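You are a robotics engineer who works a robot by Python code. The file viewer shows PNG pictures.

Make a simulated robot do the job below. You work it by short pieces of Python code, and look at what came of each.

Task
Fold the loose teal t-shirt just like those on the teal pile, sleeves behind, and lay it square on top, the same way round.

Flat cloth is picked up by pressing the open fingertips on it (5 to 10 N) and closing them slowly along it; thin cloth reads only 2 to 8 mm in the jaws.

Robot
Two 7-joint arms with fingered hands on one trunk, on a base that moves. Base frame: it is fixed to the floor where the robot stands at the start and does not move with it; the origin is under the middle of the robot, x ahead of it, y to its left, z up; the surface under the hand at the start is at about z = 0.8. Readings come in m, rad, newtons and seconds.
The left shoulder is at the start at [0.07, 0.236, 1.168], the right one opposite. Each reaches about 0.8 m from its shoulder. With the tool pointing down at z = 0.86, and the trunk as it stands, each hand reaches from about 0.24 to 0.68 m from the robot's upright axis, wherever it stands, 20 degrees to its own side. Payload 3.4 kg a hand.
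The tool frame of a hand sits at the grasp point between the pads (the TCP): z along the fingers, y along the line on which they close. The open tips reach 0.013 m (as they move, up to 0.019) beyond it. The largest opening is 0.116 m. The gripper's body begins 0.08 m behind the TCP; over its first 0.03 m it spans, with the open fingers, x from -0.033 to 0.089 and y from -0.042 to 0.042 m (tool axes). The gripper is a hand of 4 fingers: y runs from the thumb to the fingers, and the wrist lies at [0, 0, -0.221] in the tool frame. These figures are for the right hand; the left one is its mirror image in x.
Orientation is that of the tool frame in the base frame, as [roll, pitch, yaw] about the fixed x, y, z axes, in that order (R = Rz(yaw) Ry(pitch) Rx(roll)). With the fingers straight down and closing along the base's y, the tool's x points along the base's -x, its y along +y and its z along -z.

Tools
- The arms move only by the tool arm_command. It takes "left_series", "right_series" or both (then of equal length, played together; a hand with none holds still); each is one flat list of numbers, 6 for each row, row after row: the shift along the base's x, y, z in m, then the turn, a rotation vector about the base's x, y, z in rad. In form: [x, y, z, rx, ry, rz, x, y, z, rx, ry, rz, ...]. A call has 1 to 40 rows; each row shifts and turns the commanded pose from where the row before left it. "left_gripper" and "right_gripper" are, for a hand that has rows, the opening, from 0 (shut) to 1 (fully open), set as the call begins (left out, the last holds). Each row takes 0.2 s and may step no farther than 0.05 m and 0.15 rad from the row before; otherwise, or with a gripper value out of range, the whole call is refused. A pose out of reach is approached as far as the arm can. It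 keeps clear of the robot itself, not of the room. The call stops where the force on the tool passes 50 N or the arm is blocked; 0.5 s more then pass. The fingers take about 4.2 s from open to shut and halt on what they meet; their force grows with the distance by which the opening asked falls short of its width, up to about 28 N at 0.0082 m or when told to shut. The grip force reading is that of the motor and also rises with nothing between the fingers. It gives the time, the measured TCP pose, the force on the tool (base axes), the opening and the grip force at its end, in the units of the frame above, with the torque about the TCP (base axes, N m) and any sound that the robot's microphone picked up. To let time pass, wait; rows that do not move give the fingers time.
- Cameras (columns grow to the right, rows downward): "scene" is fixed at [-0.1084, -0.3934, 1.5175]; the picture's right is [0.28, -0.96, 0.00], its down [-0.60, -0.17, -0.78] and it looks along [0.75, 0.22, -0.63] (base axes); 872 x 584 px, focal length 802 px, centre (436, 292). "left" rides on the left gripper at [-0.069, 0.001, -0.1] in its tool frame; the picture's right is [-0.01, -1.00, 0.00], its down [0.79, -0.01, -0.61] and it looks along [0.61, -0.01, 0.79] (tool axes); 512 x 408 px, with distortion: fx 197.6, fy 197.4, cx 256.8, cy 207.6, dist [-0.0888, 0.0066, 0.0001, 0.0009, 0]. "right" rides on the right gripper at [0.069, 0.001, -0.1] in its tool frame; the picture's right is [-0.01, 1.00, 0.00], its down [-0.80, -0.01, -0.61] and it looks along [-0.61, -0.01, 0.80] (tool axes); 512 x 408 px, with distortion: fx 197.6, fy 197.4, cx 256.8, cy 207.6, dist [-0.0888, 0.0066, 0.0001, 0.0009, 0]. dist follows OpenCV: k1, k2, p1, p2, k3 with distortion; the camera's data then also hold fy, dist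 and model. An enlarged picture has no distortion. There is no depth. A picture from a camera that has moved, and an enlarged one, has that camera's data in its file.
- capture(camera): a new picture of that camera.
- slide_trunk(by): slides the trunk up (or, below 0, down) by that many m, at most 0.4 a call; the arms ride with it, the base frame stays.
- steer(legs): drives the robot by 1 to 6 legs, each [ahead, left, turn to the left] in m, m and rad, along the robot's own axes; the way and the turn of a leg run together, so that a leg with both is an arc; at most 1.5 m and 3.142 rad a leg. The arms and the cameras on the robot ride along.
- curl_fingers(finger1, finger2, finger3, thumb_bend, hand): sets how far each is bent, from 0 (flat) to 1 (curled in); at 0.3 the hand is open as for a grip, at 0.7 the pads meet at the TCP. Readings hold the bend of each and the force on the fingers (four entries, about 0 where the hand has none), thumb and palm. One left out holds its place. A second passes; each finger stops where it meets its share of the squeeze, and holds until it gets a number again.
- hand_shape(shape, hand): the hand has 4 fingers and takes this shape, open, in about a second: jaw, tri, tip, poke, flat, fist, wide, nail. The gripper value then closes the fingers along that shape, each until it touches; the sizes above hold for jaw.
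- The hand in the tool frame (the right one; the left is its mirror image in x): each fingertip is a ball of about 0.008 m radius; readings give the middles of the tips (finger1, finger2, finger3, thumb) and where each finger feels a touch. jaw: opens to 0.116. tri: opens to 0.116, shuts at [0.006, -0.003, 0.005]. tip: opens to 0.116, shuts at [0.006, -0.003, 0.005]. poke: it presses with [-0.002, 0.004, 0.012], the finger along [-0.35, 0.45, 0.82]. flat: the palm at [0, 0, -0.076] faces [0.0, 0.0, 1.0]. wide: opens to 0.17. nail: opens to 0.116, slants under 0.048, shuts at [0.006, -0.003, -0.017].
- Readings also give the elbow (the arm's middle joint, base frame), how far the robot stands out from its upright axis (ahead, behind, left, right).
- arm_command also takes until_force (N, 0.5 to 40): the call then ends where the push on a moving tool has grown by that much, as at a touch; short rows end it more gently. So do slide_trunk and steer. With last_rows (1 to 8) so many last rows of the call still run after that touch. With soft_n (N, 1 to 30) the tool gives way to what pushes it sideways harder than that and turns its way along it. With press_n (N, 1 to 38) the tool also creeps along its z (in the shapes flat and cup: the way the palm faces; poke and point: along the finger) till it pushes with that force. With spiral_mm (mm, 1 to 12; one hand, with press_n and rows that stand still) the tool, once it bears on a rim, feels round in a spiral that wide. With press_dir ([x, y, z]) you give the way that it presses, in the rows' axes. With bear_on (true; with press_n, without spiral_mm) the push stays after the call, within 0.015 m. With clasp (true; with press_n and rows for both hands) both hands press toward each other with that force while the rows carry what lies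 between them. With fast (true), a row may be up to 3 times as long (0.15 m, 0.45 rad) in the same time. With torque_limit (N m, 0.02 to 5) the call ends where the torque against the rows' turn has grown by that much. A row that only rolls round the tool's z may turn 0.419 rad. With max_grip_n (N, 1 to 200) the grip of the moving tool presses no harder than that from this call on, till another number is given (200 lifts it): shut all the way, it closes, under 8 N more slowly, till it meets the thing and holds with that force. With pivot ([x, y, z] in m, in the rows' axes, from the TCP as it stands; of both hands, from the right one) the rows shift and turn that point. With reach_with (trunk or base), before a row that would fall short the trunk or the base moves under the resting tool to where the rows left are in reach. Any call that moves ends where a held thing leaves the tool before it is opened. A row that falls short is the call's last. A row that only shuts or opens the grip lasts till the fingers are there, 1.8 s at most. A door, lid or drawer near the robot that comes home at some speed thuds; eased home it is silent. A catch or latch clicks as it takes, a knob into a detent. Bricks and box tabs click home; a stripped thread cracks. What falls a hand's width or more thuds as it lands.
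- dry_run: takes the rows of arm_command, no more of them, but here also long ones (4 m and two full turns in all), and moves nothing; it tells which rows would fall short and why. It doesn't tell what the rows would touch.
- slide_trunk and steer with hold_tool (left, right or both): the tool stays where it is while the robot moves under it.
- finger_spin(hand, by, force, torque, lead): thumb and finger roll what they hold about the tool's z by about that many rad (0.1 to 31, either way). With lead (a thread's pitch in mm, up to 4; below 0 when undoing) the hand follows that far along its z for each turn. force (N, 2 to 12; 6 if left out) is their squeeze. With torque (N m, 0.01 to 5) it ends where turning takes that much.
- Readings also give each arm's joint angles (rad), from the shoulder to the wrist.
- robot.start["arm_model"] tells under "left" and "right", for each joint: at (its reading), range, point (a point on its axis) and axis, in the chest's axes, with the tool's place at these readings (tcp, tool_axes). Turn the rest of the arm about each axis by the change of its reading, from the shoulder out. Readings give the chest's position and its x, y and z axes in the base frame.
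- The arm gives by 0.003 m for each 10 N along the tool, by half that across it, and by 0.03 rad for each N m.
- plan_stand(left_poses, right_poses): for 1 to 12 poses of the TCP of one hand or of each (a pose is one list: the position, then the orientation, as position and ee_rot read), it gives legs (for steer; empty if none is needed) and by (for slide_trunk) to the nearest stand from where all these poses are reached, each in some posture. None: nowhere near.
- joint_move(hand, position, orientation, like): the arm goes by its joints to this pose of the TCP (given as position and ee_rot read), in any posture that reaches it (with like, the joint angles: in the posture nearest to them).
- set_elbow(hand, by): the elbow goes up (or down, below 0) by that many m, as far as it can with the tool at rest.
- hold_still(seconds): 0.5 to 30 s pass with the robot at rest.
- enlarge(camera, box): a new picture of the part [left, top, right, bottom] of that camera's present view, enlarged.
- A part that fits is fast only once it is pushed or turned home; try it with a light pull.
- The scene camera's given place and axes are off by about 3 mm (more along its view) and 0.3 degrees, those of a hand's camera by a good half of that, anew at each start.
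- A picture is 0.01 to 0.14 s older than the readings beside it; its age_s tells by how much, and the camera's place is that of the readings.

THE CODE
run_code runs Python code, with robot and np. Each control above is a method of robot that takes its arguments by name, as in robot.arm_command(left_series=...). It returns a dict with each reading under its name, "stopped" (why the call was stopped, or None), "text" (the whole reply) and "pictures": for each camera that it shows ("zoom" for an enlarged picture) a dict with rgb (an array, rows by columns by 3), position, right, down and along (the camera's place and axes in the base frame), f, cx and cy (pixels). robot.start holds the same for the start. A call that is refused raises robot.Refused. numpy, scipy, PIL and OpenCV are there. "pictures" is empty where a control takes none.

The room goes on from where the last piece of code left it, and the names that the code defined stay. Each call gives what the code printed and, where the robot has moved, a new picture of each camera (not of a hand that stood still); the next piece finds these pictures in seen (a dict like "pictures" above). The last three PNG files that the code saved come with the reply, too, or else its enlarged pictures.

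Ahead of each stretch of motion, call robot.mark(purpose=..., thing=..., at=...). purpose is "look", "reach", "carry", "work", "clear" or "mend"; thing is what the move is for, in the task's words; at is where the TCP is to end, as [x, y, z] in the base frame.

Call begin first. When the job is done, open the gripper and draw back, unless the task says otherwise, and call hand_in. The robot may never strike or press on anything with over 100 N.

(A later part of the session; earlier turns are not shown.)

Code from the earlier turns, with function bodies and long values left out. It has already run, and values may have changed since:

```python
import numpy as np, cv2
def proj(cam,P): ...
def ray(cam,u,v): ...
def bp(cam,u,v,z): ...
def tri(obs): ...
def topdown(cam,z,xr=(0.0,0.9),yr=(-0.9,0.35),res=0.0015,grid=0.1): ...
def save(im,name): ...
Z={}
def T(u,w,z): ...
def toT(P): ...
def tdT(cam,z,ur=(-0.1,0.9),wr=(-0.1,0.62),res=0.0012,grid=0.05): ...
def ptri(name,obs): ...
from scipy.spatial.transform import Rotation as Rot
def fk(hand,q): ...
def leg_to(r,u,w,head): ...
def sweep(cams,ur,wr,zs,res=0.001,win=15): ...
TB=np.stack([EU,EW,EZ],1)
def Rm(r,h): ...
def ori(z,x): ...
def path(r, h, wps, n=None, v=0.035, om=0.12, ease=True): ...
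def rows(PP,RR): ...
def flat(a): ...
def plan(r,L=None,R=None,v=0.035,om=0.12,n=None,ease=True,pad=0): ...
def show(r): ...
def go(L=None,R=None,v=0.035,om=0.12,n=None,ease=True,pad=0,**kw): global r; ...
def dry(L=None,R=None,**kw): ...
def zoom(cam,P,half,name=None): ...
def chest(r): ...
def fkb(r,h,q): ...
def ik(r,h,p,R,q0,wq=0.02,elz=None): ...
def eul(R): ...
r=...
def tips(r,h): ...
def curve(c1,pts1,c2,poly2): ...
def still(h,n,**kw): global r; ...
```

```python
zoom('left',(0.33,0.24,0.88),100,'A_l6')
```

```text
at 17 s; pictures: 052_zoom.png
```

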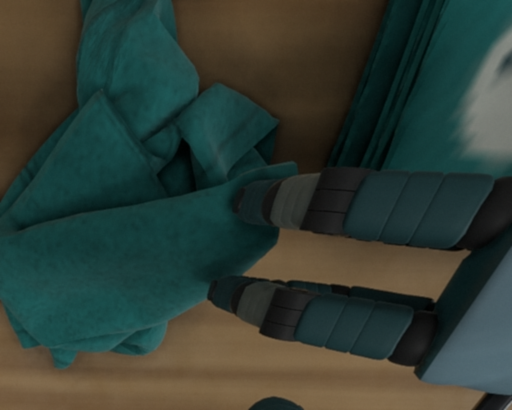

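```python
qr=np.array(r['right_joint angles']); ql=np.array(r['left_joint angles'])
for p,z,x in [((0.28,0.25,1.38),(-0.5,0.6,-0.6),(-0.75,-0.65,0)),((0.28,0.25,1.38),(-0.2,0.75,-0.6),(-1,-0.25,0)),((0.28,0.25,1.38),(0,0.75,-0.6),(-1,0,0)),
              ((0.36,0.1,1.2),(0,0.6,-0.8),(-1,0,0)),((0.36,0.0,0.95),(0,0.3,-0.9),(-1,0,0)),((0.36,0.44,0.82),(0,0.6,-0.8),(-1,0,0)),((0.36,0.44,0.82),(-0.15,0.6,-0.8),(-1,-0.3,0))]:
    for elz in [1.0,1.15]:
        q,e1,e2,el=ik(r,'right',p,ori(z,x),qr,elz=elz+(p[2]-0.85)*0.4); print(p,z,np.round(q,2),round(e1,3),round(e2,2),el)
print()
for p,z,x in [((0.03,0.25,1.1),(0.8,0.5,-0.3),(0,0,-1)),((0.03,0.25,1.1),(0.8,0.5,-0.3),(0,0,1)),((0.03,0.25,1.1),(0.5,0.5,-0.7),(1,-1,0)),((0.03,0.25,1.1),(0.5,0.5,-0.7),(-1,1,0)),
              ((0.05,0.44,0.82),(0,0.6,-0.8),(1,0,0)),((0.05,0.44,0.82),(0,0.6,-0.8),(-1,0,0)),((0.05,0.44,0.82),(0,0.6,-0.8),(0,1,0)),((0.05,0.44,0.82),(0,0.6,-0.8),(0,-1,0))]:
    q,e1,e2,el=ik(r,'left',p,ori(z,x),ql,elz=1.1); print(p,z,x,np.round(q,2),round(e1,3),round(e2,2),el)
```

```text
(0.28, 0.25, 1.38) (-0.5, 0.6, -0.6) [ 2.92  0.45 -2.36  1.41 -0.34  0.98  2.95] 0.021 0.08 [ 0.5574 -0.0923  1.4119]
(0.28, 0.25, 1.38) (-0.5, 0.6, -0.6) [ 2.92  0.45 -2.36  1.4  -0.34  0.98  2.95] 0.021 0.08 [ 0.5564 -0.0922  1.4122]
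(0.28, 0.25, 1.38) (-0.2, 0.75, -0.6) [ 2.92  0.26 -2.52  1.17 -0.25  1.08  2.95] 0.062 0.38 [ 0.5109 -0.0865  1.4245]
(0.28, 0.25, 1.38) (-0.2, 0.75, -0.6) [ 2.92  0.26 -2.52  1.17 -0.25  1.08  2.95] 0.062 0.38 [ 0.5107 -0.0865  1.4245]
(0.28, 0.25, 1.38) (0, 0.75, -0.6) [ 2.53 -0.17 -2.52  0.08 -0.48  1.74  2.95] 0.107 0.47 [0.3948 0.0033 1.3732]
(0.28, 0.25, 1.38) (0, 0.75, -0.6) [ 2.53 -0.17 -2.52  0.08 -0.48  1.74  2.95] 0.107 0.47 [0.3948 0.0031 1.3734]
(0.36, 0.1, 1.2) (0, 0.6, -0.8) [ 0.71  2.52 -0.21  2.46 -0.28  0.7   2.95] 0.08 0.5 [ 0.6212 -0.2895  1.352 ]
(0.36, 0.1, 1.2) (0, 0.6, -0.8) [ 0.7   2.52 -0.2   2.45 -0.27  0.7   2.95] 0.08 0.5 [ 0.6211 -0.2884  1.3528]
(0.36, 0.0, 0.95) (0, 0.3, -0.9) [-0.32  2.52 -0.17  2.46 -0.33  0.24  2.95] 0.123 0.45 [ 0.6204 -0.0728  1.3665]
(0.36, 0.0, 0.95) (0, 0.3, -0.9) [-0.32  2.52 -0.17  2.46 -0.33  0.25  2.95] 0.123 0.45 [ 0.6204 -0.0739  1.367 ]
(0.36, 0.44, 0.82) (0, 0.6, -0.8) [ 1.27 -0.04 -2.52  0.08 -0.43  0.62  2.95] 0.063 0.21 [0.4285 0.0847 1.0654]
(0.36, 0.44, 0.82) (0, 0.6, -0.8) [ 1.27 -0.04 -2.52  0.08 -0.43  0.63  2.95] 0.063 0.21 [0.4286 0.0849 1.0658]
(0.36, 0.44, 0.82) (-0.15, 0.6, -0.8) [ 1.6   0.23 -2.52  0.87 -0.6   0.28  2.95] 0.031 0.14 [0.5035 0.1015 1.1521]
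(0.36, 0.44, 0.82) (-0.15, 0.6, -0.8) [ 1.61  0.24 -2.52  0.88 -0.6   0.28  2.95] 0.029 0.14 [0.5052 0.1013 1.1538]

(0.03, 0.25, 1.1) (0.8, 0.5, -0.3) (0, 0, -1) [ 0.16  1.29 -0.03  2.11 -1.05  0.73 -2.28] 0.0 0.0 [-0.278  -0.1283  1.0954]
(0.03, 0.25, 1.1) (0.8, 0.5, -0.3) (0, 0, 1) [ 0.16  1.3  -0.04  2.11 -1.03  0.72  0.85] 0.0 0.0 [-0.279  -0.1287  1.099 ]
(0.03, 0.25, 1.1) (0.5, 0.5, -0.7) (1, -1, 0) [ 0.84  1.13 -0.44  2.15 -1.63  1.32  0.05] 0.0 0.0 [-0.2578 -0.0561  1.1016]
(0.03, 0.25, 1.1) (0.5, 0.5, -0.7) (-1, 1, 0) [ 1.16  1.25 -0.8   2.2  -1.6   1.17 -2.95] 0.012 0.06 [-0.2691 -0.0646  1.1432]
(0.05, 0.44, 0.82) (0, 0.6, -0.8) (1, 0, 0) [ 1.31  0.5  -1.71  1.19 -2.27  0.82  1.04] 0.0 0.0 [-0.1207  0.0756  1.098 ]
(0.05, 0.44, 0.82) (0, 0.6, -0.8) (-1, 0, 0) [ 1.33  0.49 -1.75  1.19 -2.26  0.81 -2.08] 0.0 0.0 [-0.1201  0.077   1.1023]
(0.05, 0.44, 0.82) (0, 0.6, -0.8) (0, 1, 0) [ 1.73  0.3  -2.52  1.32 -2.26  0.49 -2.95] 0.014 0.08 [-0.0797  0.0979  1.187 ]
(0.05, 0.44, 0.82) (0, 0.6, -0.8) (0, -1, 0) [ 1.32  0.49 -1.73  1.19 -2.27  0.82 -0.52] 0.0 0.0 [-0.1204  0.0763  1.1002]
at 17 s; pictures: none, as the robot has not moved
```

```python
RH=ori((-0.75,0.4,-0.52),(-0.45,-0.89,0))
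RL=ori((0.55,0.45,-0.7),(0.7,-0.7,0))
L=[((0.10,0.18,1.07),ori((0.3,0.25,-0.92),(0.4,-0.9,0))),((0.02,0.22,1.09),RL)]
R=[((0.325,0.23,1.03),None),((0.29,0.26,1.2),ori((-0.73,0.25,-0.62),(-0.3,-0.95,0))),((0.27,0.28,1.37),RH)]
p=plan(r,L,R,v=0.028); print(len(p['left_series'])//6); t=robot.dry_run(**p)['text']; print(t)
```

```text
20
every row is in reach
left fingertips at the last pose, as now bent (base frame): [[0.583, 0.062, 1.039], [0.547, 0.05, 1.041], [0.58, -0.036, 1.135], [0.616, -0.024, 1.133]]
right fingertips at the last pose, as now bent (base frame): [[0.531, -0.218, 1.373], [0.554, -0.248, 1.372], [0.549, -0.253, 1.359], [0.526, -0.222, 1.366]]
at 19 s; pictures: scene
```

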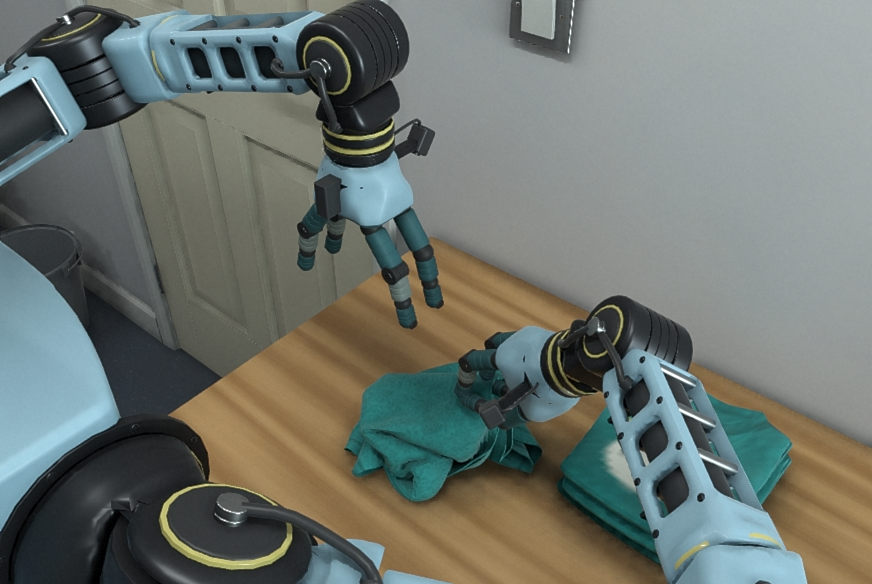

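```python
robot.mark(purpose='work',thing='loose teal t-shirt: lift it by a hem corner to open it out',at=flat(T(0.27,0.28,1.37)))
go(L,R,v=0.028)
```

```text
t 24.6 stopped None
left [0.0193 0.2185 1.0903] x [ 0.67 -0.74  0.05] z [ 0.55  0.45 -0.7 ] F [-1.0, -0.4, 0.8] w 0.1159 gf 0.1 ff [0.0, 0.0, 0.0, 0.0, 0.0, 0.0] 
   q [1.415, 1.477, -1.133, 2.224, -1.311, 1.016, -0.066] elbow [-0.2848 -0.1163  1.172 ]
right [0.2697 0.2803 1.3699] x [-0.46 -0.89 -0.01] z [-0.75  0.4  -0.52] F [3.1, 0.1, -1.8] w 0.0 gf 27.9 ff [0.0, 0.0, 0.0, 0.0, 0.0, 0.1] 
   q [2.033, 0.654, -1.171, 1.395, -1.119, 1.262, 3.012] elbow [0.6026 0.0341 1.282 ]
["left joints allow a turn about the tool's z of: [2.793, -2.967]", "right joints allow a turn about the tool's z of: [0.0, -5.934]"]
at 25 s; pictures: scene, right, left
```

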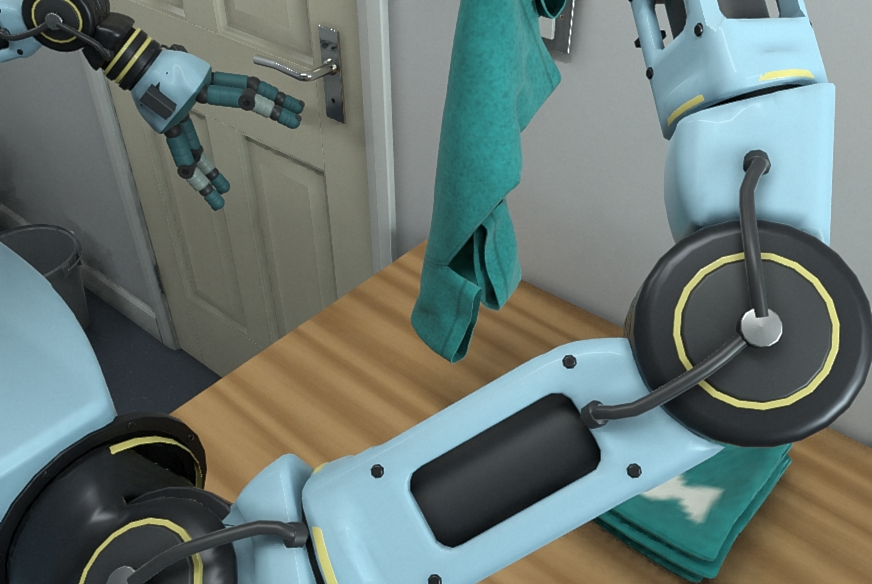

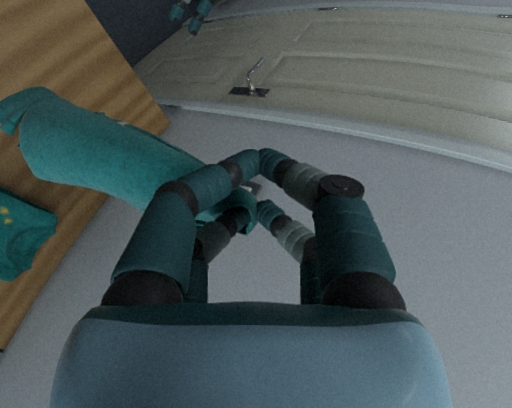

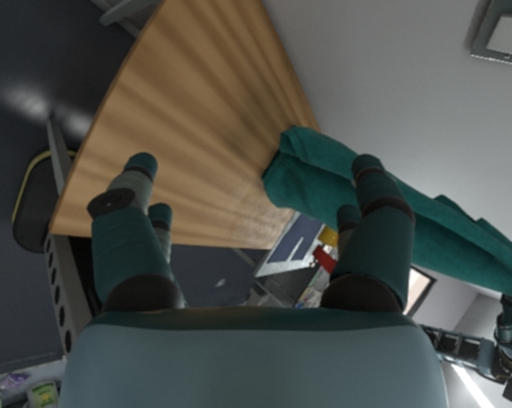

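```python
Z['h_s1']=robot.enlarge(camera='scene', box=[330,0,660,220])['pictures']['zoom']
Z['h_s2']=robot.enlarge(camera='scene', box=[330,160,660,380])['pictures']['zoom']
Z['h_l1']=robot.enlarge(camera='left', box=[250,100,512,310])['pictures']['zoom']
Z['h_r1']=robot.enlarge(camera='right', box=[0,50,270,260])['pictures']['zoom']
```

```text
at 28 s; pictures: 058_zoom.png, 059_zoom.png, 060_zoom.png
```

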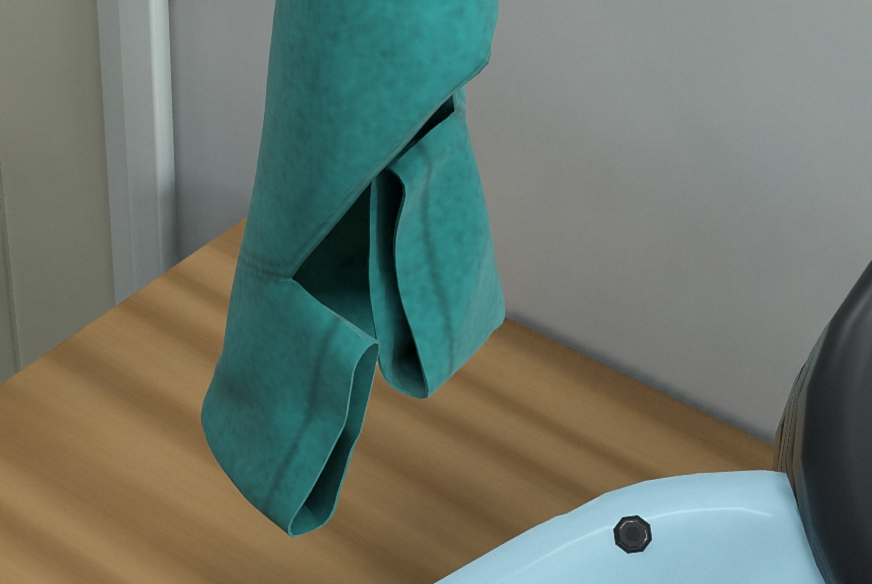

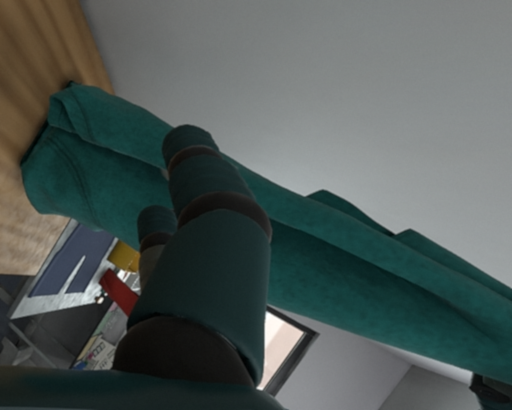

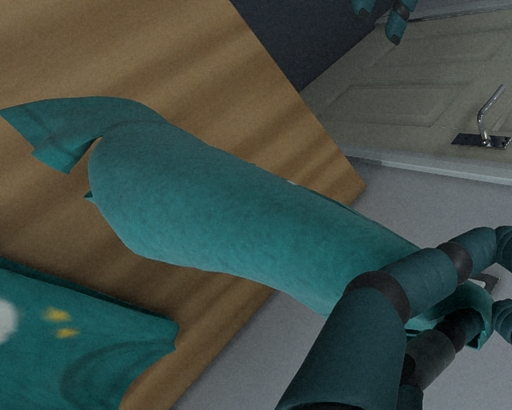

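```python
Z['h_s1']=robot.enlarge(camera='scene', box=[380,0,680,200])['pictures']['zoom']
Z['h_l2']=robot.enlarge(camera='left', box=[250,115,370,225])['pictures']['zoom']
Z['h_l3']=robot.enlarge(camera='left', box=[390,180,512,320])['pictures']['zoom']
```

```text
at 30 s; pictures: 061_zoom.png, 062_zoom.png, 063_zoom.png
```

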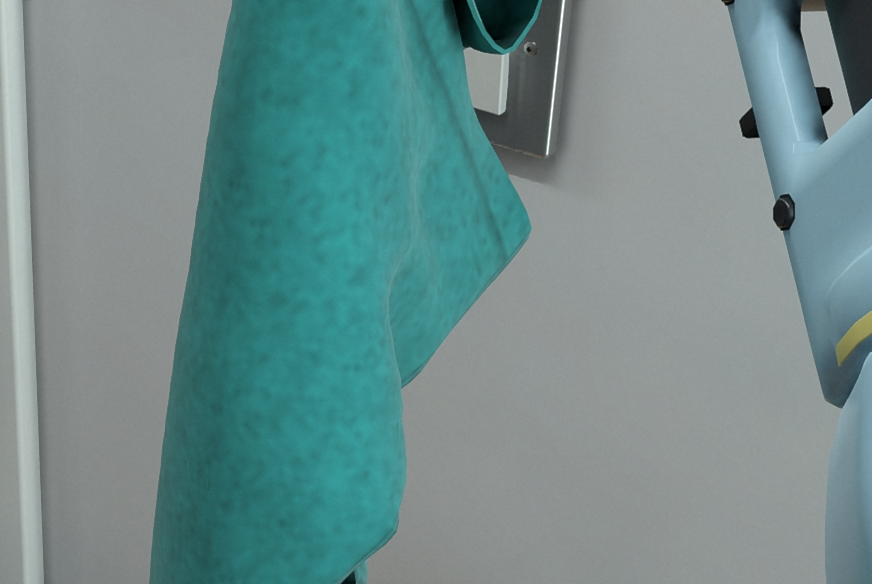

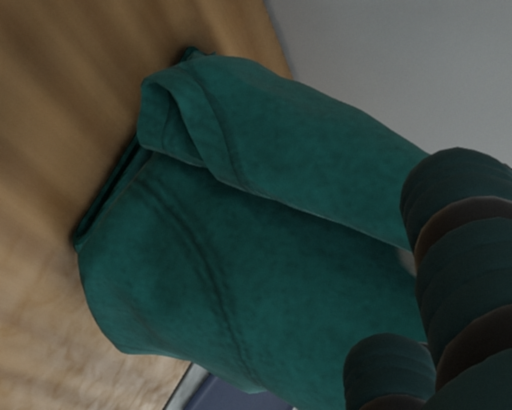

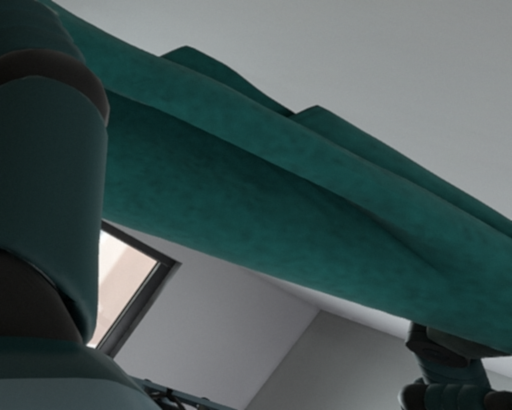

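```python
for uv in [(186,46),(317,106)]: ptri('B',[(Z['h_s1'],530,234),(Z['h_l3'],*uv)])
ptri('loop',[(Z['h_s1'],505,52),(Z['h_l3'],317,106)])
ptri('armpit',[(Z['h_s2'],295,280),(Z['h_r1'],102,137)])
ptri('sleeve lo',[(Z['h_s2'],295,535),(Z['h_r1'],2,110)])
ptri('sleeve under',[(Z['h_s2'],376,345),(Z['h_r1'],67,173)])
curve(Z['h_s1'],[(400,500),(405,440),(402,388),(460,320),(530,234),(500,160),(470,95)],Z['h_r1'],[(102,137),(88,160),(92,200),(130,248),(220,272),(270,285),(325,315)])
print(tips(r,'right'))
```

```text
B base [ 0.5992 -0.309   1.2059] table [0.3093 0.3665 1.2059] [array([ 0.2, -0.8]), array([-0.5, -0.1])]
B base [ 0.5824 -0.3062  1.2429] table [0.3135 0.3499 1.2429] [array([ -6. , -94.8]), array([-74.7,  -8.5])]
loop base [ 0.5928 -0.2964  1.2661] table [0.3003 0.3555 1.2661] [array([-0.2, -3.7]), array([-3. , -0.5])]
armpit base [ 0.4844 -0.2251  1.0566] table [0.2786 0.2276 1.0566] [array([-2.7,  0. ]), array([0.3, 1.6])]
sleeve lo base [ 0.4556 -0.2318  0.9574] table [0.2963 0.2039 0.9574] [array([-7.6, -0.1]), array([1.2, 4.3])]
sleeve under base [ 0.4768 -0.2581  1.0395] table [0.3119 0.2339 1.0395] [array([-2. ,  0.2]), array([0.3, 1.1])]
(400, 500) [0.3238 0.2808 1.1522] [array([ 0.5, -0.1]), array([-0. , -0.2])]
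(405, 440) [0.3198 0.2868 1.169 ] [array([-0.3,  0.1]), array([0.1, 0.2])]
(402, 388) [0.3169 0.2878 1.1853] [array([ 0.2, -0. ]), array([-0. , -0.1])]
(460, 320) [0.3095 0.3287 1.19  ] [array([-0.2,  0.1]), array([0.1, 0.1])]
(530, 234) [0.3124 0.3521 1.2087] [array([-15.7,   8. ]), array([2.1, 6.1])]
(500, 160) [0.3134 0.3277 1.2404] [array([-18. ,   9.3]), array([2.7, 7.8])]
(470, 95) [0.3139 0.3074 1.2662] [array([-18.5,   9.8]), array([3.1, 9. ])]
[[0.2526 0.2676 1.3728]
 [0.2707 0.301  1.3726]
 [0.2771 0.2974 1.3588]
 [0.259  0.2652 1.3666]]
at 30 s; pictures: none, as the robot has not moved
```

```python
def sw(tilt,az,psi):
    # tool tilted by tilt deg from straight down toward azimuth az (0=+u, 90=+w); psi = azimuth of tool x before the tilt
    t,a,p=np.radians([tilt,az,psi]); x=np.array([np.cos(p),np.sin(p),0]); z=np.array([0,0,-1.])
    R0=np.stack([x,np.cross(z,x),z],1); ax=np.array([np.sin(a),-np.cos(a),0])
    return TB@Rot.from_rotvec(ax*t).as_matrix()@R0
print(np.round(TB.T@sw(58.7,152,242),2))
def chain(h,seq,dz=0,q=None):
    rr=dict(r); rr['chest position']=list(np.array(r['chest position'])+[0,0,dz])
    q=np.array(r[h+'_joint angles']) if q is None else np.array(q)
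    for p,R in seq:
        q,e1,e2,el=ik(rr,h,p,R,q,wq=0.03); print(h,dz,p,np.round(q,2),round(e1,3),round(e2,2),el)
for dz in [0,0.1]:
    chain('right',[((0.28,0.29,1.32),sw(50,148,300)),((0.29,0.30,1.27),sw(40,140,2)),((0.33,0.22,1.23),sw(40,120,80)),((0.33,0.12,1.22),sw(45,110,160)),((0.33,0.25,1.0),sw(40,100,160)),((0.33,0.42,0.82),sw(35,100,160))],dz)
    chain('left',[((0.21,0.29,1.11),sw(70,35,35)),((0.12,0.2,1.2),sw(55,50,35)),((0.08,0.12,1.22),sw(45,70,30)),((0.08,0.25,1.0),sw(40,80,30)),((0.08,0.42,0.82),sw(35,80,30))],dz)
```

```text
[[-0.47 -0.46 -0.75]
 [-0.88  0.24  0.4 ]
 [ 0.    0.85 -0.52]]
right 0 (0.28, 0.29, 1.32) [ 1.97  0.65 -1.17  1.43 -1.23  1.36  2.01] 0.0 0.0 [0.5989 0.0416 1.2694]
right 0 (0.29, 0.3, 1.27) [ 1.94  0.62 -1.21  1.46 -1.36  1.46  0.93] 0.0 0.0 [0.591  0.0491 1.2643]
right 0 (0.33, 0.22, 1.23) [ 1.94  0.89 -1.18  2.02 -1.49  1.52 -0.18] 0.0 0.0 [0.65   0.0066 1.2484]
right 0 (0.33, 0.12, 1.22) [ 2.02  0.96 -1.05  2.41 -1.45  1.63 -1.27] 0.0 0.0 [ 0.6644 -0.0164  1.2586]
right 0 (0.33, 0.25, 1.0) [ 1.58  0.88 -1.57  2.27 -2.23  1.34 -1.32] 0.0 0.0 [0.6478 0.026  1.1705]
right 0 (0.33, 0.42, 0.82) [ 1.29  0.44 -1.68  1.23 -2.23  0.83 -1.71] 0.0 0.0 [0.5461 0.079  1.0948]
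left 0 (0.21, 0.29, 1.11) [ 1.06  0.82 -0.94  2.07 -1.97  0.73  1.77] 0.0 0.0 [-0.2023  0.0159  1.0833]
left 0 (0.12, 0.2, 1.2) [ 1.42  1.04 -0.77  2.33 -1.69  1.31  1.91] 0.0 0.0 [-0.2434 -0.0125  1.164 ]
left 0 (0.08, 0.12, 1.22) [ 1.75  0.97 -0.76  2.43 -1.49  1.77  1.97] 0.0 0.0 [-0.2327 -0.0056  1.2177]
left 0 (0.08, 0.25, 1.0) [ 1.3   0.97 -1.29  2.3  -2.28  1.41  1.84] 0.0 0.0 [-0.2273  0.0039  1.1278]
left 0 (0.08, 0.42, 0.82) [ 1.14  0.51 -1.43  1.27 -2.33  0.91  1.46] 0.0 0.0 [-0.127   0.0611  1.0654]
right 0.1 (0.28, 0.29, 1.32) [ 1.79  0.82 -1.24  1.73 -1.31  1.15  2.04] 0.0 0.0 [0.6353 0.0303 1.3231]
right 0.1 (0.29, 0.3, 1.27) [ 1.78  0.77 -1.3   1.73 -1.44  1.26  0.99] 0.0 0.0 [0.6243 0.0401 1.3218]
right 0.1 (0.33, 0.22, 1.23) [ 1.83  1.03 -1.36  2.25 -1.67  1.3  -0.1 ] 0.0 0.0 [ 0.674  -0.0111  1.3169]
right 0.1 (0.33, 0.12, 1.22) [ 2.01  0.96 -1.36  2.46 -1.62  1.47 -1.23] 0.036 0.09 [ 0.6619 -0.009   1.3511]
right 0.1 (0.33, 0.25, 1.0) [ 1.5   0.84 -1.84  2.2  -2.52  1.17 -1.16] 0.0 0.0 [0.6394 0.0327 1.2466]
right 0.1 (0.33, 0.42, 0.82) [ 1.17  0.27 -1.83  0.89 -2.23  0.58 -1.69] 0.0 0.0 [0.4998 0.0768 1.1551]
left 0.1 (0.21, 0.29, 1.11) [ 0.69  0.75 -0.84  2.03 -2.11  0.63  1.57] 0.0 0.0 [-0.189  -0.0182  1.115 ]
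left 0.1 (0.12, 0.2, 1.2) [ 0.92  1.06 -0.63  2.46 -1.98  1.2   1.86] 0.006 0.01 [-0.2484 -0.0381  1.1962]
left 0.1 (0.08, 0.12, 1.22) [ 1.3   0.81 -0.64  2.46 -1.79  1.9   1.91] 0.041 0.1 [-0.2047  0.0295  1.2359]
left 0.1 (0.08, 0.25, 1.0) [ 0.83  0.92 -1.15  2.24 -2.63  1.32  1.77] 0.0 0.0 [-0.2183 -0.0229  1.1499]
left 0.1 (0.08, 0.42, 0.82) [ 0.89  0.33 -1.23  0.94 -2.5   0.73  1.31] 0.0 0.0 [-0.0805  0.0444  1.1068]
at 30 s; pictures: none, as the robot has not moved
```

```python
L=[((0.06,0.22,1.12),sw(60,37,-5)),((0.10,0.22,1.145),sw(75,35,35))]
R=[((0.28,0.29,1.32),sw(50,148,300)),((0.29,0.30,1.28),sw(40,140,2))]
p=plan(r,L,R,om=0.11); t=robot.dry_run(**p)['text']; print(len(p['left_series'])//6,t.split('\n')[0])
if t.startswith('every'):
    robot.mark(purpose='reach',thing='second hem corner of the loose teal t-shirt',at=flat(T(0.235,0.31,1.12)))
    go(L,R,om=0.11,left_gripper=0.6,pad=3)
```

```text
24 every row is in reach
t 39.0 stopped None
left [0.0996 0.2198 1.1458] x [0.21 0.15 0.97] z [ 0.79  0.55 -0.26] F [-1.8, -1.8, 1.0] w 0.0704 gf 0.0 ff [0.1, 0.0, 0.0, 0.1, 0.0, 0.1] 
   q [1.3, 1.499, -1.159, 2.363, -1.234, 0.386, 1.314] elbow [-0.2864 -0.1225  1.167 ]
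right [0.2903 0.3    1.2802] x [ 0.87  0.14 -0.48] z [-0.49  0.41 -0.77] F [-5.4, -2.9, 2.2] w 0.0 gf 27.8 ff [0.0, 0.0, 0.0, 0.1, 0.0, 0.0] 
   q [1.939, 0.588, -1.162, 1.429, -1.377, 1.51, 0.946] elbow [0.587  0.0523 1.266 ]
["left joints allow a turn about the tool's z of: [4.363, -1.571]", "right joints allow a turn about the tool's z of: [2.094, -3.84]"]
at 39 s; pictures: scene, right, left
```

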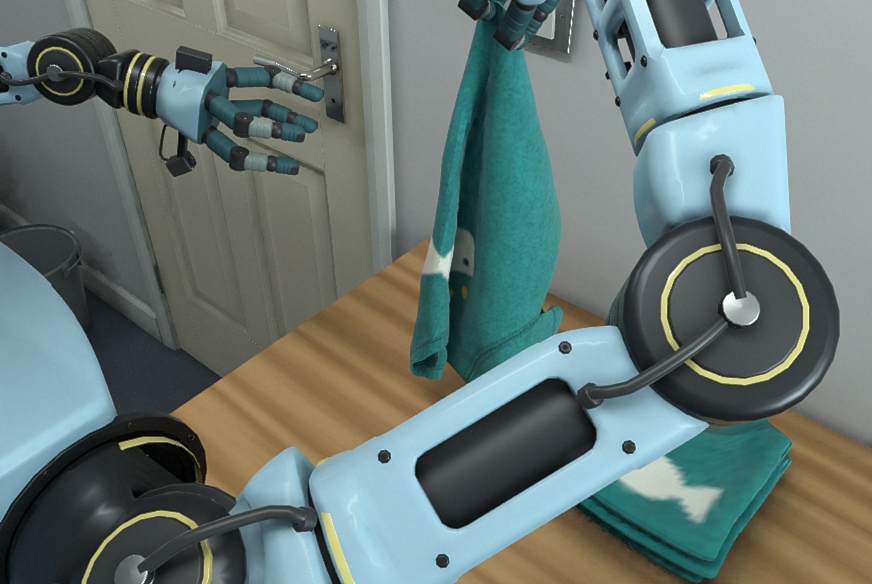

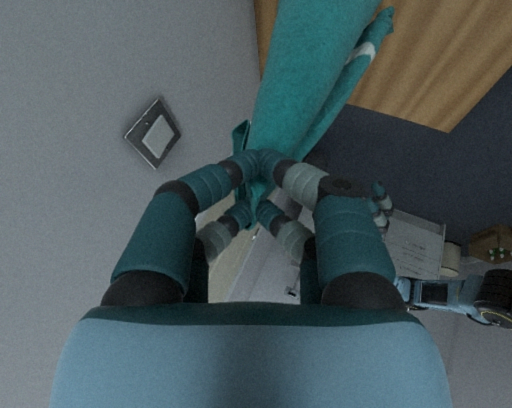

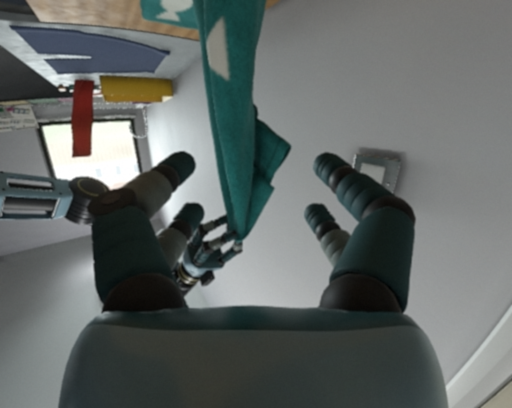

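```python
Z['f_l']=robot.enlarge(camera='left', box=[190,90,340,240])['pictures']['zoom']
Z['f_r']=robot.enlarge(camera='right', box=[200,85,300,175])['pictures']['zoom']
Z['f_s']=robot.enlarge(camera='scene', box=[330,0,660,250])['pictures']['zoom']
```

```text
at 41 s; pictures: 067_zoom.png, 068_zoom.png, 069_zoom.png
```

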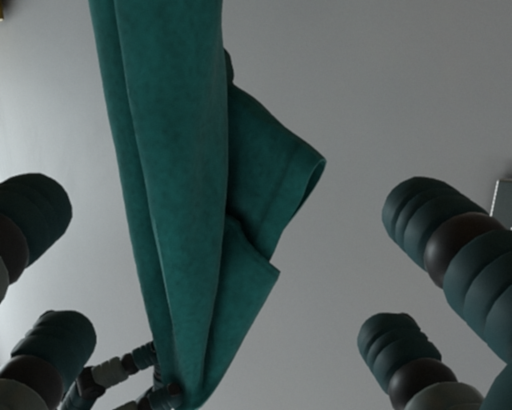

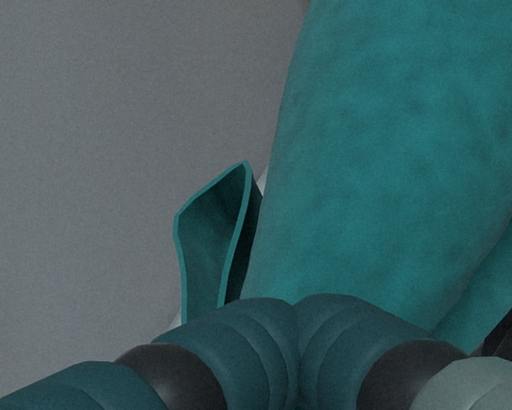

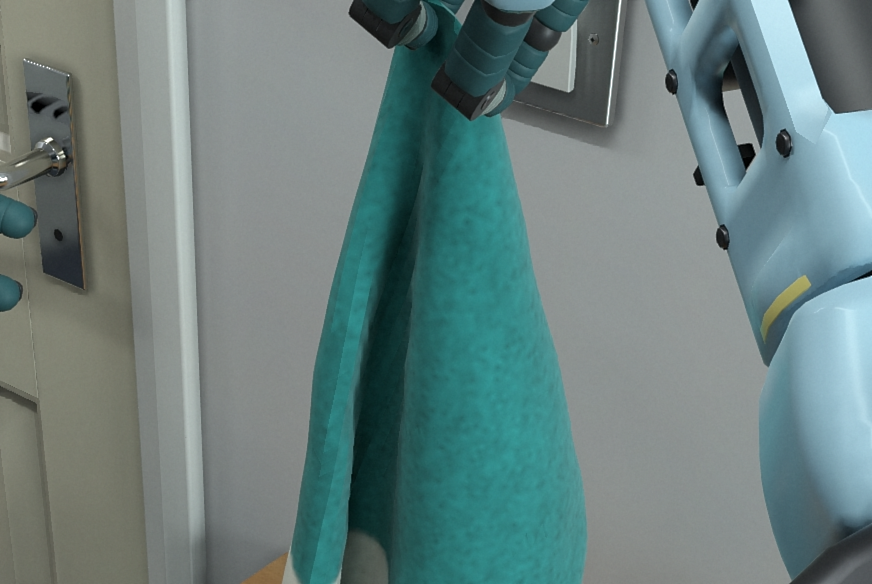

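```python
ptri('B',[(Z['f_l'],326,160),(Z['f_r'],246,160)])
curve(Z['f_l'],[(318,182),(300,208),(285,228),(275,250)],Z['f_r'],[(246,160),(176,216),(186,320)])
curve(Z['f_l'],[(318,182),(300,208),(285,228),(275,250)],Z['f_r'],[(246,160),(245,210),(220,305)])
print(tips(r,'right'))
c=robot.capture(camera='left')['pictures']['left']; save(c['rgb'],'a.png')
```

```text
B base [ 0.6452 -0.2327  1.1406] table [0.2209 0.3779 1.1406] [array([12.1, 17.5]), array([ 25.5, -34.7])]
(318, 182) [0.2265 0.375  1.1503] [array([ 8.2, 11.9]), array([ 17.8, -25.5])]
(300, 208) [0.2368 0.3689 1.1638] [array([5. , 7.3]), array([ 11.7, -17.5])]
(285, 228) [0.2456 0.3636 1.175 ] [array([2.8, 4. ]), array([  6.9, -10.6])]
(275, 250) [0.2527 0.36   1.1874] [array([0.1, 0. ]), array([ 0.1, -0.1])]
(318, 182) [0.2265 0.375  1.1503] [array([ 8.2, 11.9]), array([ 17.8, -25.5])]
(300, 208) [0.2368 0.3689 1.1638] [array([5. , 7.3]), array([ 11.7, -17.5])]
(285, 228) [0.2456 0.3636 1.175 ] [array([2.8, 4. ]), array([  6.9, -10.6])]
(275, 250) [0.2514 0.3588 1.1869] [array([ 0., -0.]), array([-0. ,  0.1])]
[[0.3032 0.2984 1.263 ]
 [0.2704 0.2939 1.2817]
 [0.2715 0.3075 1.2886]
 [0.3045 0.3052 1.2691]]
at 43 s; pictures: a.png
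```

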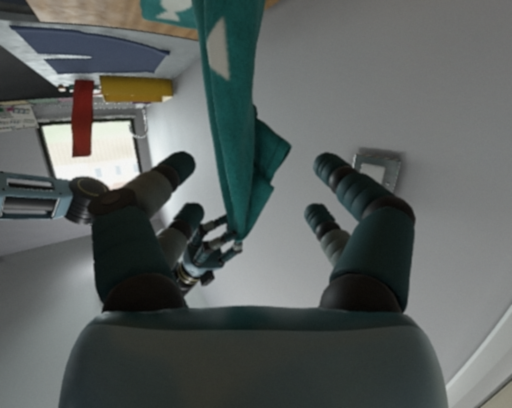

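```python
robot.mark(purpose='work',thing='loose teal t-shirt: turn its free hem corner to the left hand',at=flat(T(0.30,0.30,1.28)))
go(R=[((0.30,0.30,1.28),sw(38,135,85))],om=0.12,pad=4)
Z['f_l']=robot.enlarge(camera='left', box=[150,70,350,250])['pictures']['zoom']
Z['f_s']=robot.enlarge(camera='scene', box=[300,0,660,280])['pictures']['zoom']
```

```text
t 47.3 stopped None
left [0.0993 0.2199 1.1459] x [0.21 0.15 0.97] z [ 0.79  0.55 -0.26] F [-1.7, -2.2, 1.0] w 0.0704 gf 0.0 ff [0.0, 0.1, 0.0, 0.1, 0.0, 0.1] 
   q [1.3, 1.499, -1.159, 2.363, -1.232, 0.386, 1.314] elbow [-0.2864 -0.1225  1.167 ]
right [0.3    0.2999 1.28  ] x [0.18 0.9  0.4 ] z [-0.44  0.43 -0.79] F [-8.3, -4.4, 3.8] w 0.0 gf 28.3 ff [0.0, 0.0, 0.0, 0.0, 0.0, 0.0] 
   q [1.918, 0.576, -1.114, 1.44, -1.45, 1.578, -0.515] elbow [0.5848 0.0547 1.263 ]
["right joints allow a turn about the tool's z of: [3.491, -2.443]"]
at 47 s; pictures: scene, right, 072_zoom.png, 073_zoom.png
```

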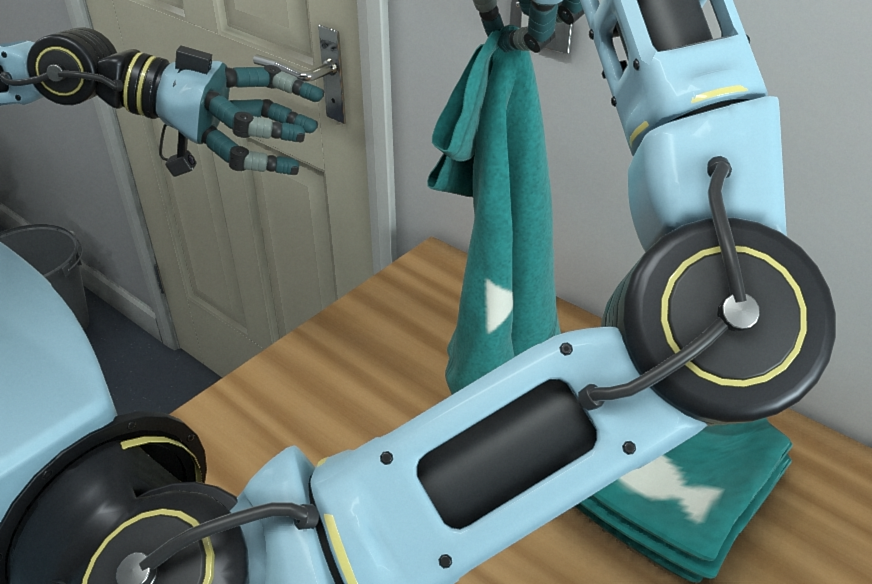

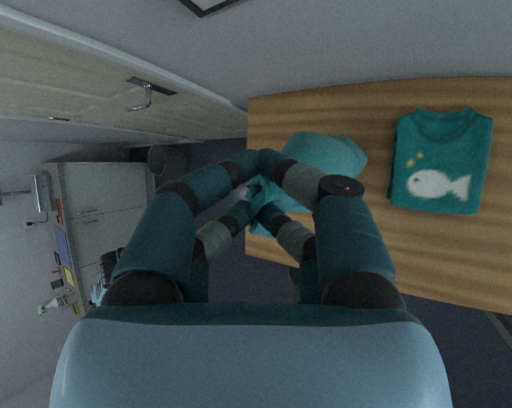

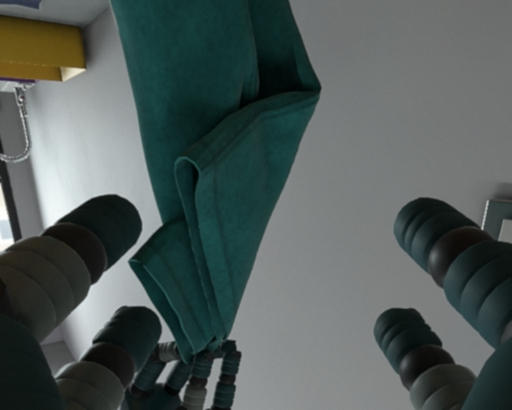

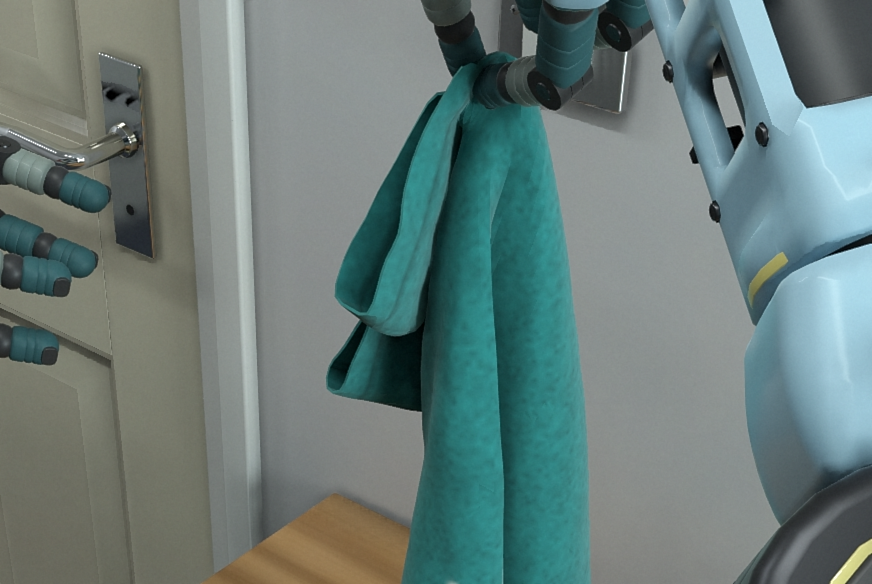

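```python
B=ptri('B',[(Z['f_l'],182,158),(Z['f_s'],330,390)])
ptri('loop',[(Z['f_l'],130,262),(Z['f_s'],362,320)])
print('seam'); curve(Z['f_s'],[(345,397),(380,403),(420,410)],Z['f_l'],[(182,158),(215,130),(250,103),(285,93),(320,92)])
print('hem far'); curve(Z['f_s'],[(328,375),(340,350),(358,322)],Z['f_l'],[(198,168),(196,200),(205,270),(222,335)])
print('hem near'); curve(Z['f_s'],[(340,385),(352,360),(365,328)],Z['f_l'],[(176,165),(182,200),(195,260),(215,335)])
print(tips(r,'left'))
```

```text
B base [ 0.5261 -0.2015  1.1144] table [0.2402 0.2562 1.1144] [array([1.1, 1.6]), array([-0.2,  2.2])]
loop base [ 0.4869 -0.2275  1.1777] table [0.2798 0.2309 1.1777] [array([-0.9, -1.5]), array([ 0. , -2.6])]
seam
(345, 397) [0.2454 0.261  1.1116] [array([0.1, 0. ]), array([ 0., -0.])]
(380, 403) [0.2566 0.2728 1.1072] [array([0.1, 0. ]), array([ 0., -0.])]
(420, 410) [0.2695 0.2867 1.1019] [array([0.1, 0. ]), array([ 0., -0.])]
hem far
(328, 375) [0.2342 0.2622 1.1186] [array([ 0.1, -0.2]), array([-0.1, -0.2])]
(340, 350) [0.2405 0.2633 1.1334] [array([0.1, 0. ]), array([ 0., -0.])]
(358, 322) [0.2479 0.2671 1.149 ] [array([ 0.1, -0.3]), array([-0.1, -0.2])]
hem near
(340, 385) [0.2473 0.2552 1.1213] [array([0.1, 0.1]), array([0.1, 0.1])]
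(352, 360) [0.2516 0.2585 1.1345] [array([0.1, 0.1]), array([ 0., -0.])]
(365, 328) [0.2557 0.2625 1.1504] [array([0.1, 0.2]), array([0.1, 0.1])]
[[0.1239 0.1847 1.1264]
 [0.1319 0.1895 1.1632]
 [0.083  0.2607 1.1634]
 [0.0747 0.2547 1.1257]]
at 47 s; pictures: none, as the robot has not moved
```

```python
RB=sw(75,43,43); gB=np.array([0.260,0.274,1.139]); zB=(TB.T@RB)[:,2]
robot.mark(purpose='reach',thing='second hem corner of the loose teal t-shirt',at=flat(T(*gB)))
go(L=[(gB-0.075*zB,RB),(gB-0.035*zB,RB),(gB,RB)],v=0.022,left_gripper=0.33)
zoom('left',gB,80,'g_l'); zoom('scene',gB,110,'g_s'); print(tips(r,'left'))
```

```text
t 50.9 stopped None
left [0.2601 0.2744 1.1385] x [0.19 0.18 0.96] z [ 0.71  0.66 -0.26] F [-2.1, -1.3, 1.2] w 0.0381 gf 0.1 ff [0.0, 0.1, 0.0, 0.0, 0.0, 0.1] 
   q [1.367, 0.756, -1.264, 2.178, -2.485, 0.749, 2.466] elbow [-0.1831  0.0451  1.133 ]
right [0.3008 0.2999 1.2799] x [0.18 0.9  0.4 ] z [-0.44  0.43 -0.79] F [-9.3, -4.4, 3.5] w 0.0 gf 28.3 ff [0.0, 0.0, 0.0, 0.0, 0.0, 0.0] 
   q [1.92, 0.576, -1.114, 1.442, -1.45, 1.58, -0.513] elbow [0.5848 0.0547 1.263 ]
["left joints allow a turn about the tool's z of: [6.283, -1.571]"]
[[0.2783 0.254  1.1186]
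 [0.2856 0.2609 1.1561]
 [0.248  0.3011 1.1556]
 [0.2403 0.2942 1.1196]]
at 51 s; pictures: scene, left, 077_zoom.png, 079_zoom.png
```

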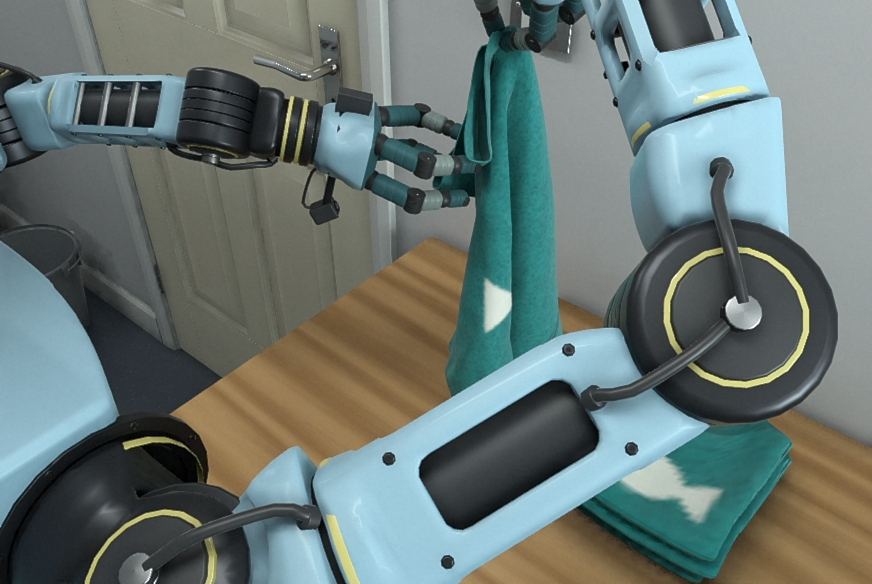

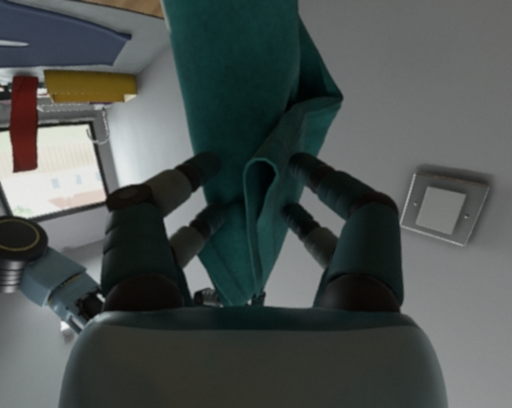

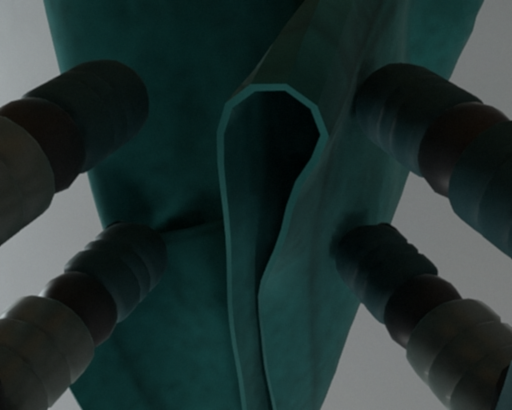

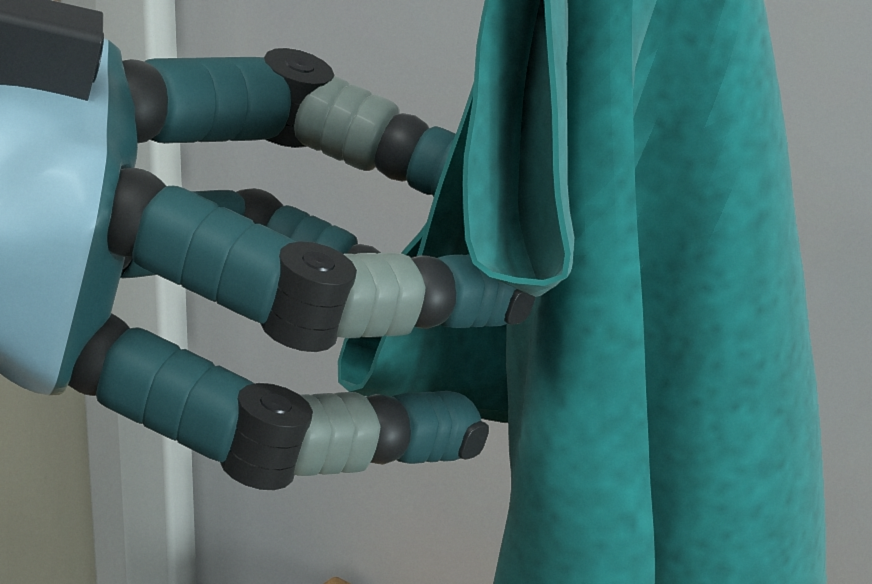

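```python
still('left',8,left_gripper=0.0)
zoom('left',gB,80,'g_l'); zoom('scene',gB,110,'g_s'); print(tips(r,'left'))
```

```text
t 55.9 stopped None
left [0.26   0.2743 1.1386] x [0.19 0.18 0.96] z [ 0.7   0.66 -0.26] F [-2.0, -1.2, 1.4] w 0.0 gf 27.9 ff [0.1, 0.1, 0.0, 0.0, 0.0, 0.1] 
   q [1.368, 0.757, -1.264, 2.178, -2.484, 0.749, 2.466] elbow [-0.1831  0.0451  1.133 ]
right [0.3008 0.2999 1.2799] x [0.18 0.9  0.4 ] z [-0.44  0.43 -0.79] F [-9.2, -3.7, 3.6] w 0.0 gf 28.1 ff [0.0, 0.0, 0.1, 0.0, 0.1, 0.0] 
   q [1.92, 0.576, -1.114, 1.442, -1.45, 1.58, -0.513] elbow [0.5848 0.0547 1.263 ]
["left joints allow a turn about the tool's z of: [6.283, -1.571]"]
[[0.265  0.2696 1.1189]
 [0.2743 0.2752 1.156 ]
 [0.2627 0.2888 1.155 ]
 [0.2545 0.2817 1.1186]]
at 56 s; pictures: scene, left, 083_zoom.png, 085_zoom.png
```

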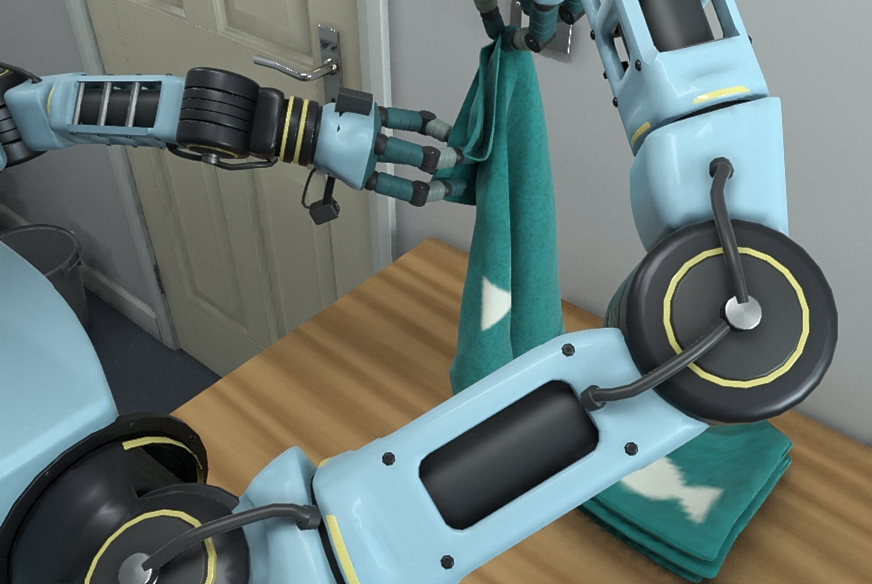

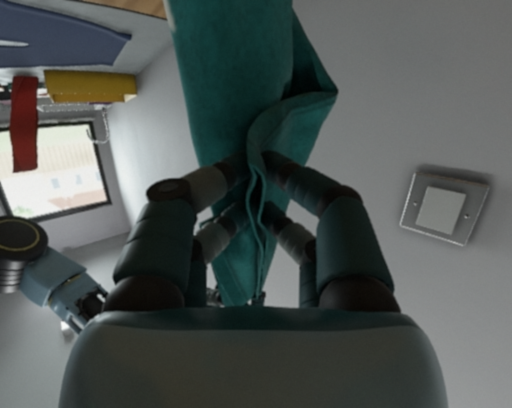

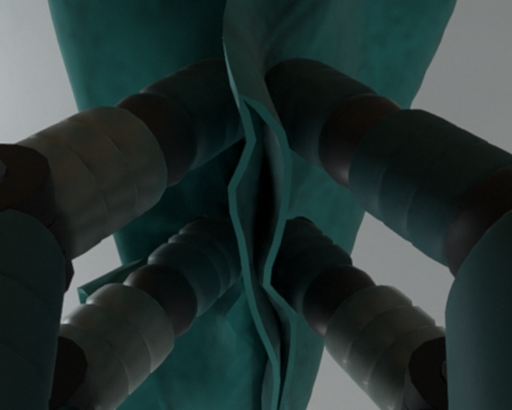

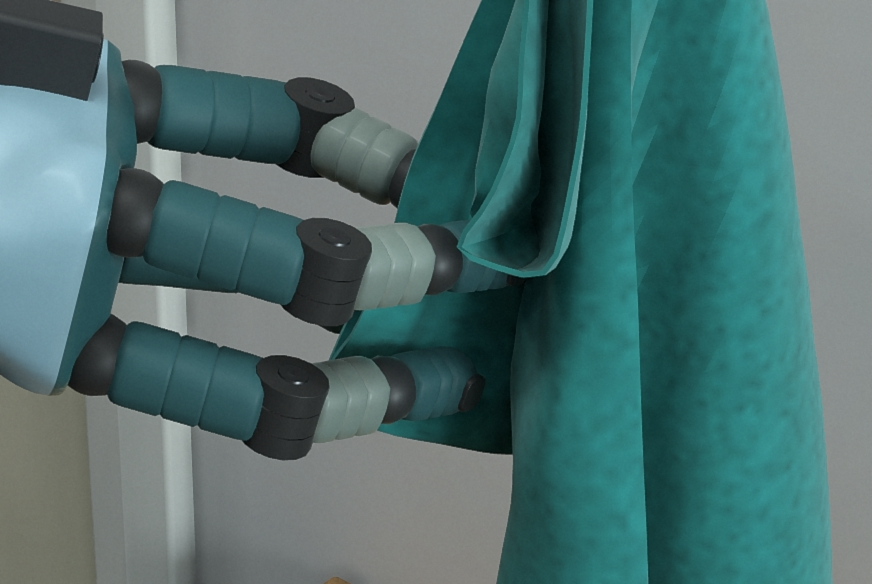

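```python
robot.mark(purpose='work',thing='loose teal t-shirt: spread it by both hem corners',at=flat(T(0.19,0.25,1.215)))
go(L=[((0.195,0.25,1.215),sw(62,40,30))],R=[((0.305,0.29,1.27),sw(38,130,110))],v=0.022,om=0.1)
zoom('scene',(0.25,0.27,1.16),190,'g_s')
```

```text
t 58.2 stopped None
left [0.1946 0.2498 1.2152] x [0.46 0.16 0.87] z [ 0.68  0.57 -0.47] F [-16.0, -10.2, -2.1] w 0.0 gf 27.7 ff [0.1, 0.1, 0.0, 0.1, 0.1, 0.0] 
   q [1.709, 0.923, -1.204, 2.122, -1.679, 0.923, 1.869] elbow [-0.2174  0.0138  1.205 ]
right [0.3048 0.2896 1.2701] x [-0.22  0.79  0.58] z [-0.39  0.47 -0.79] F [-8.9, -4.2, 3.7] w 0.0 gf 28.0 ff [0.0, 0.0, 0.1, 0.1, 0.0, 0.0] 
   q [1.918, 0.621, -1.131, 1.553, -1.485, 1.574, -0.895] elbow [0.5949 0.0493 1.261 ]
["left joints allow a turn about the tool's z of: [4.887, -1.047]", "right joints allow a turn about the tool's z of: [3.84, -2.094]"]
at 58 s; pictures: scene, right, left, 089_zoom.png
```

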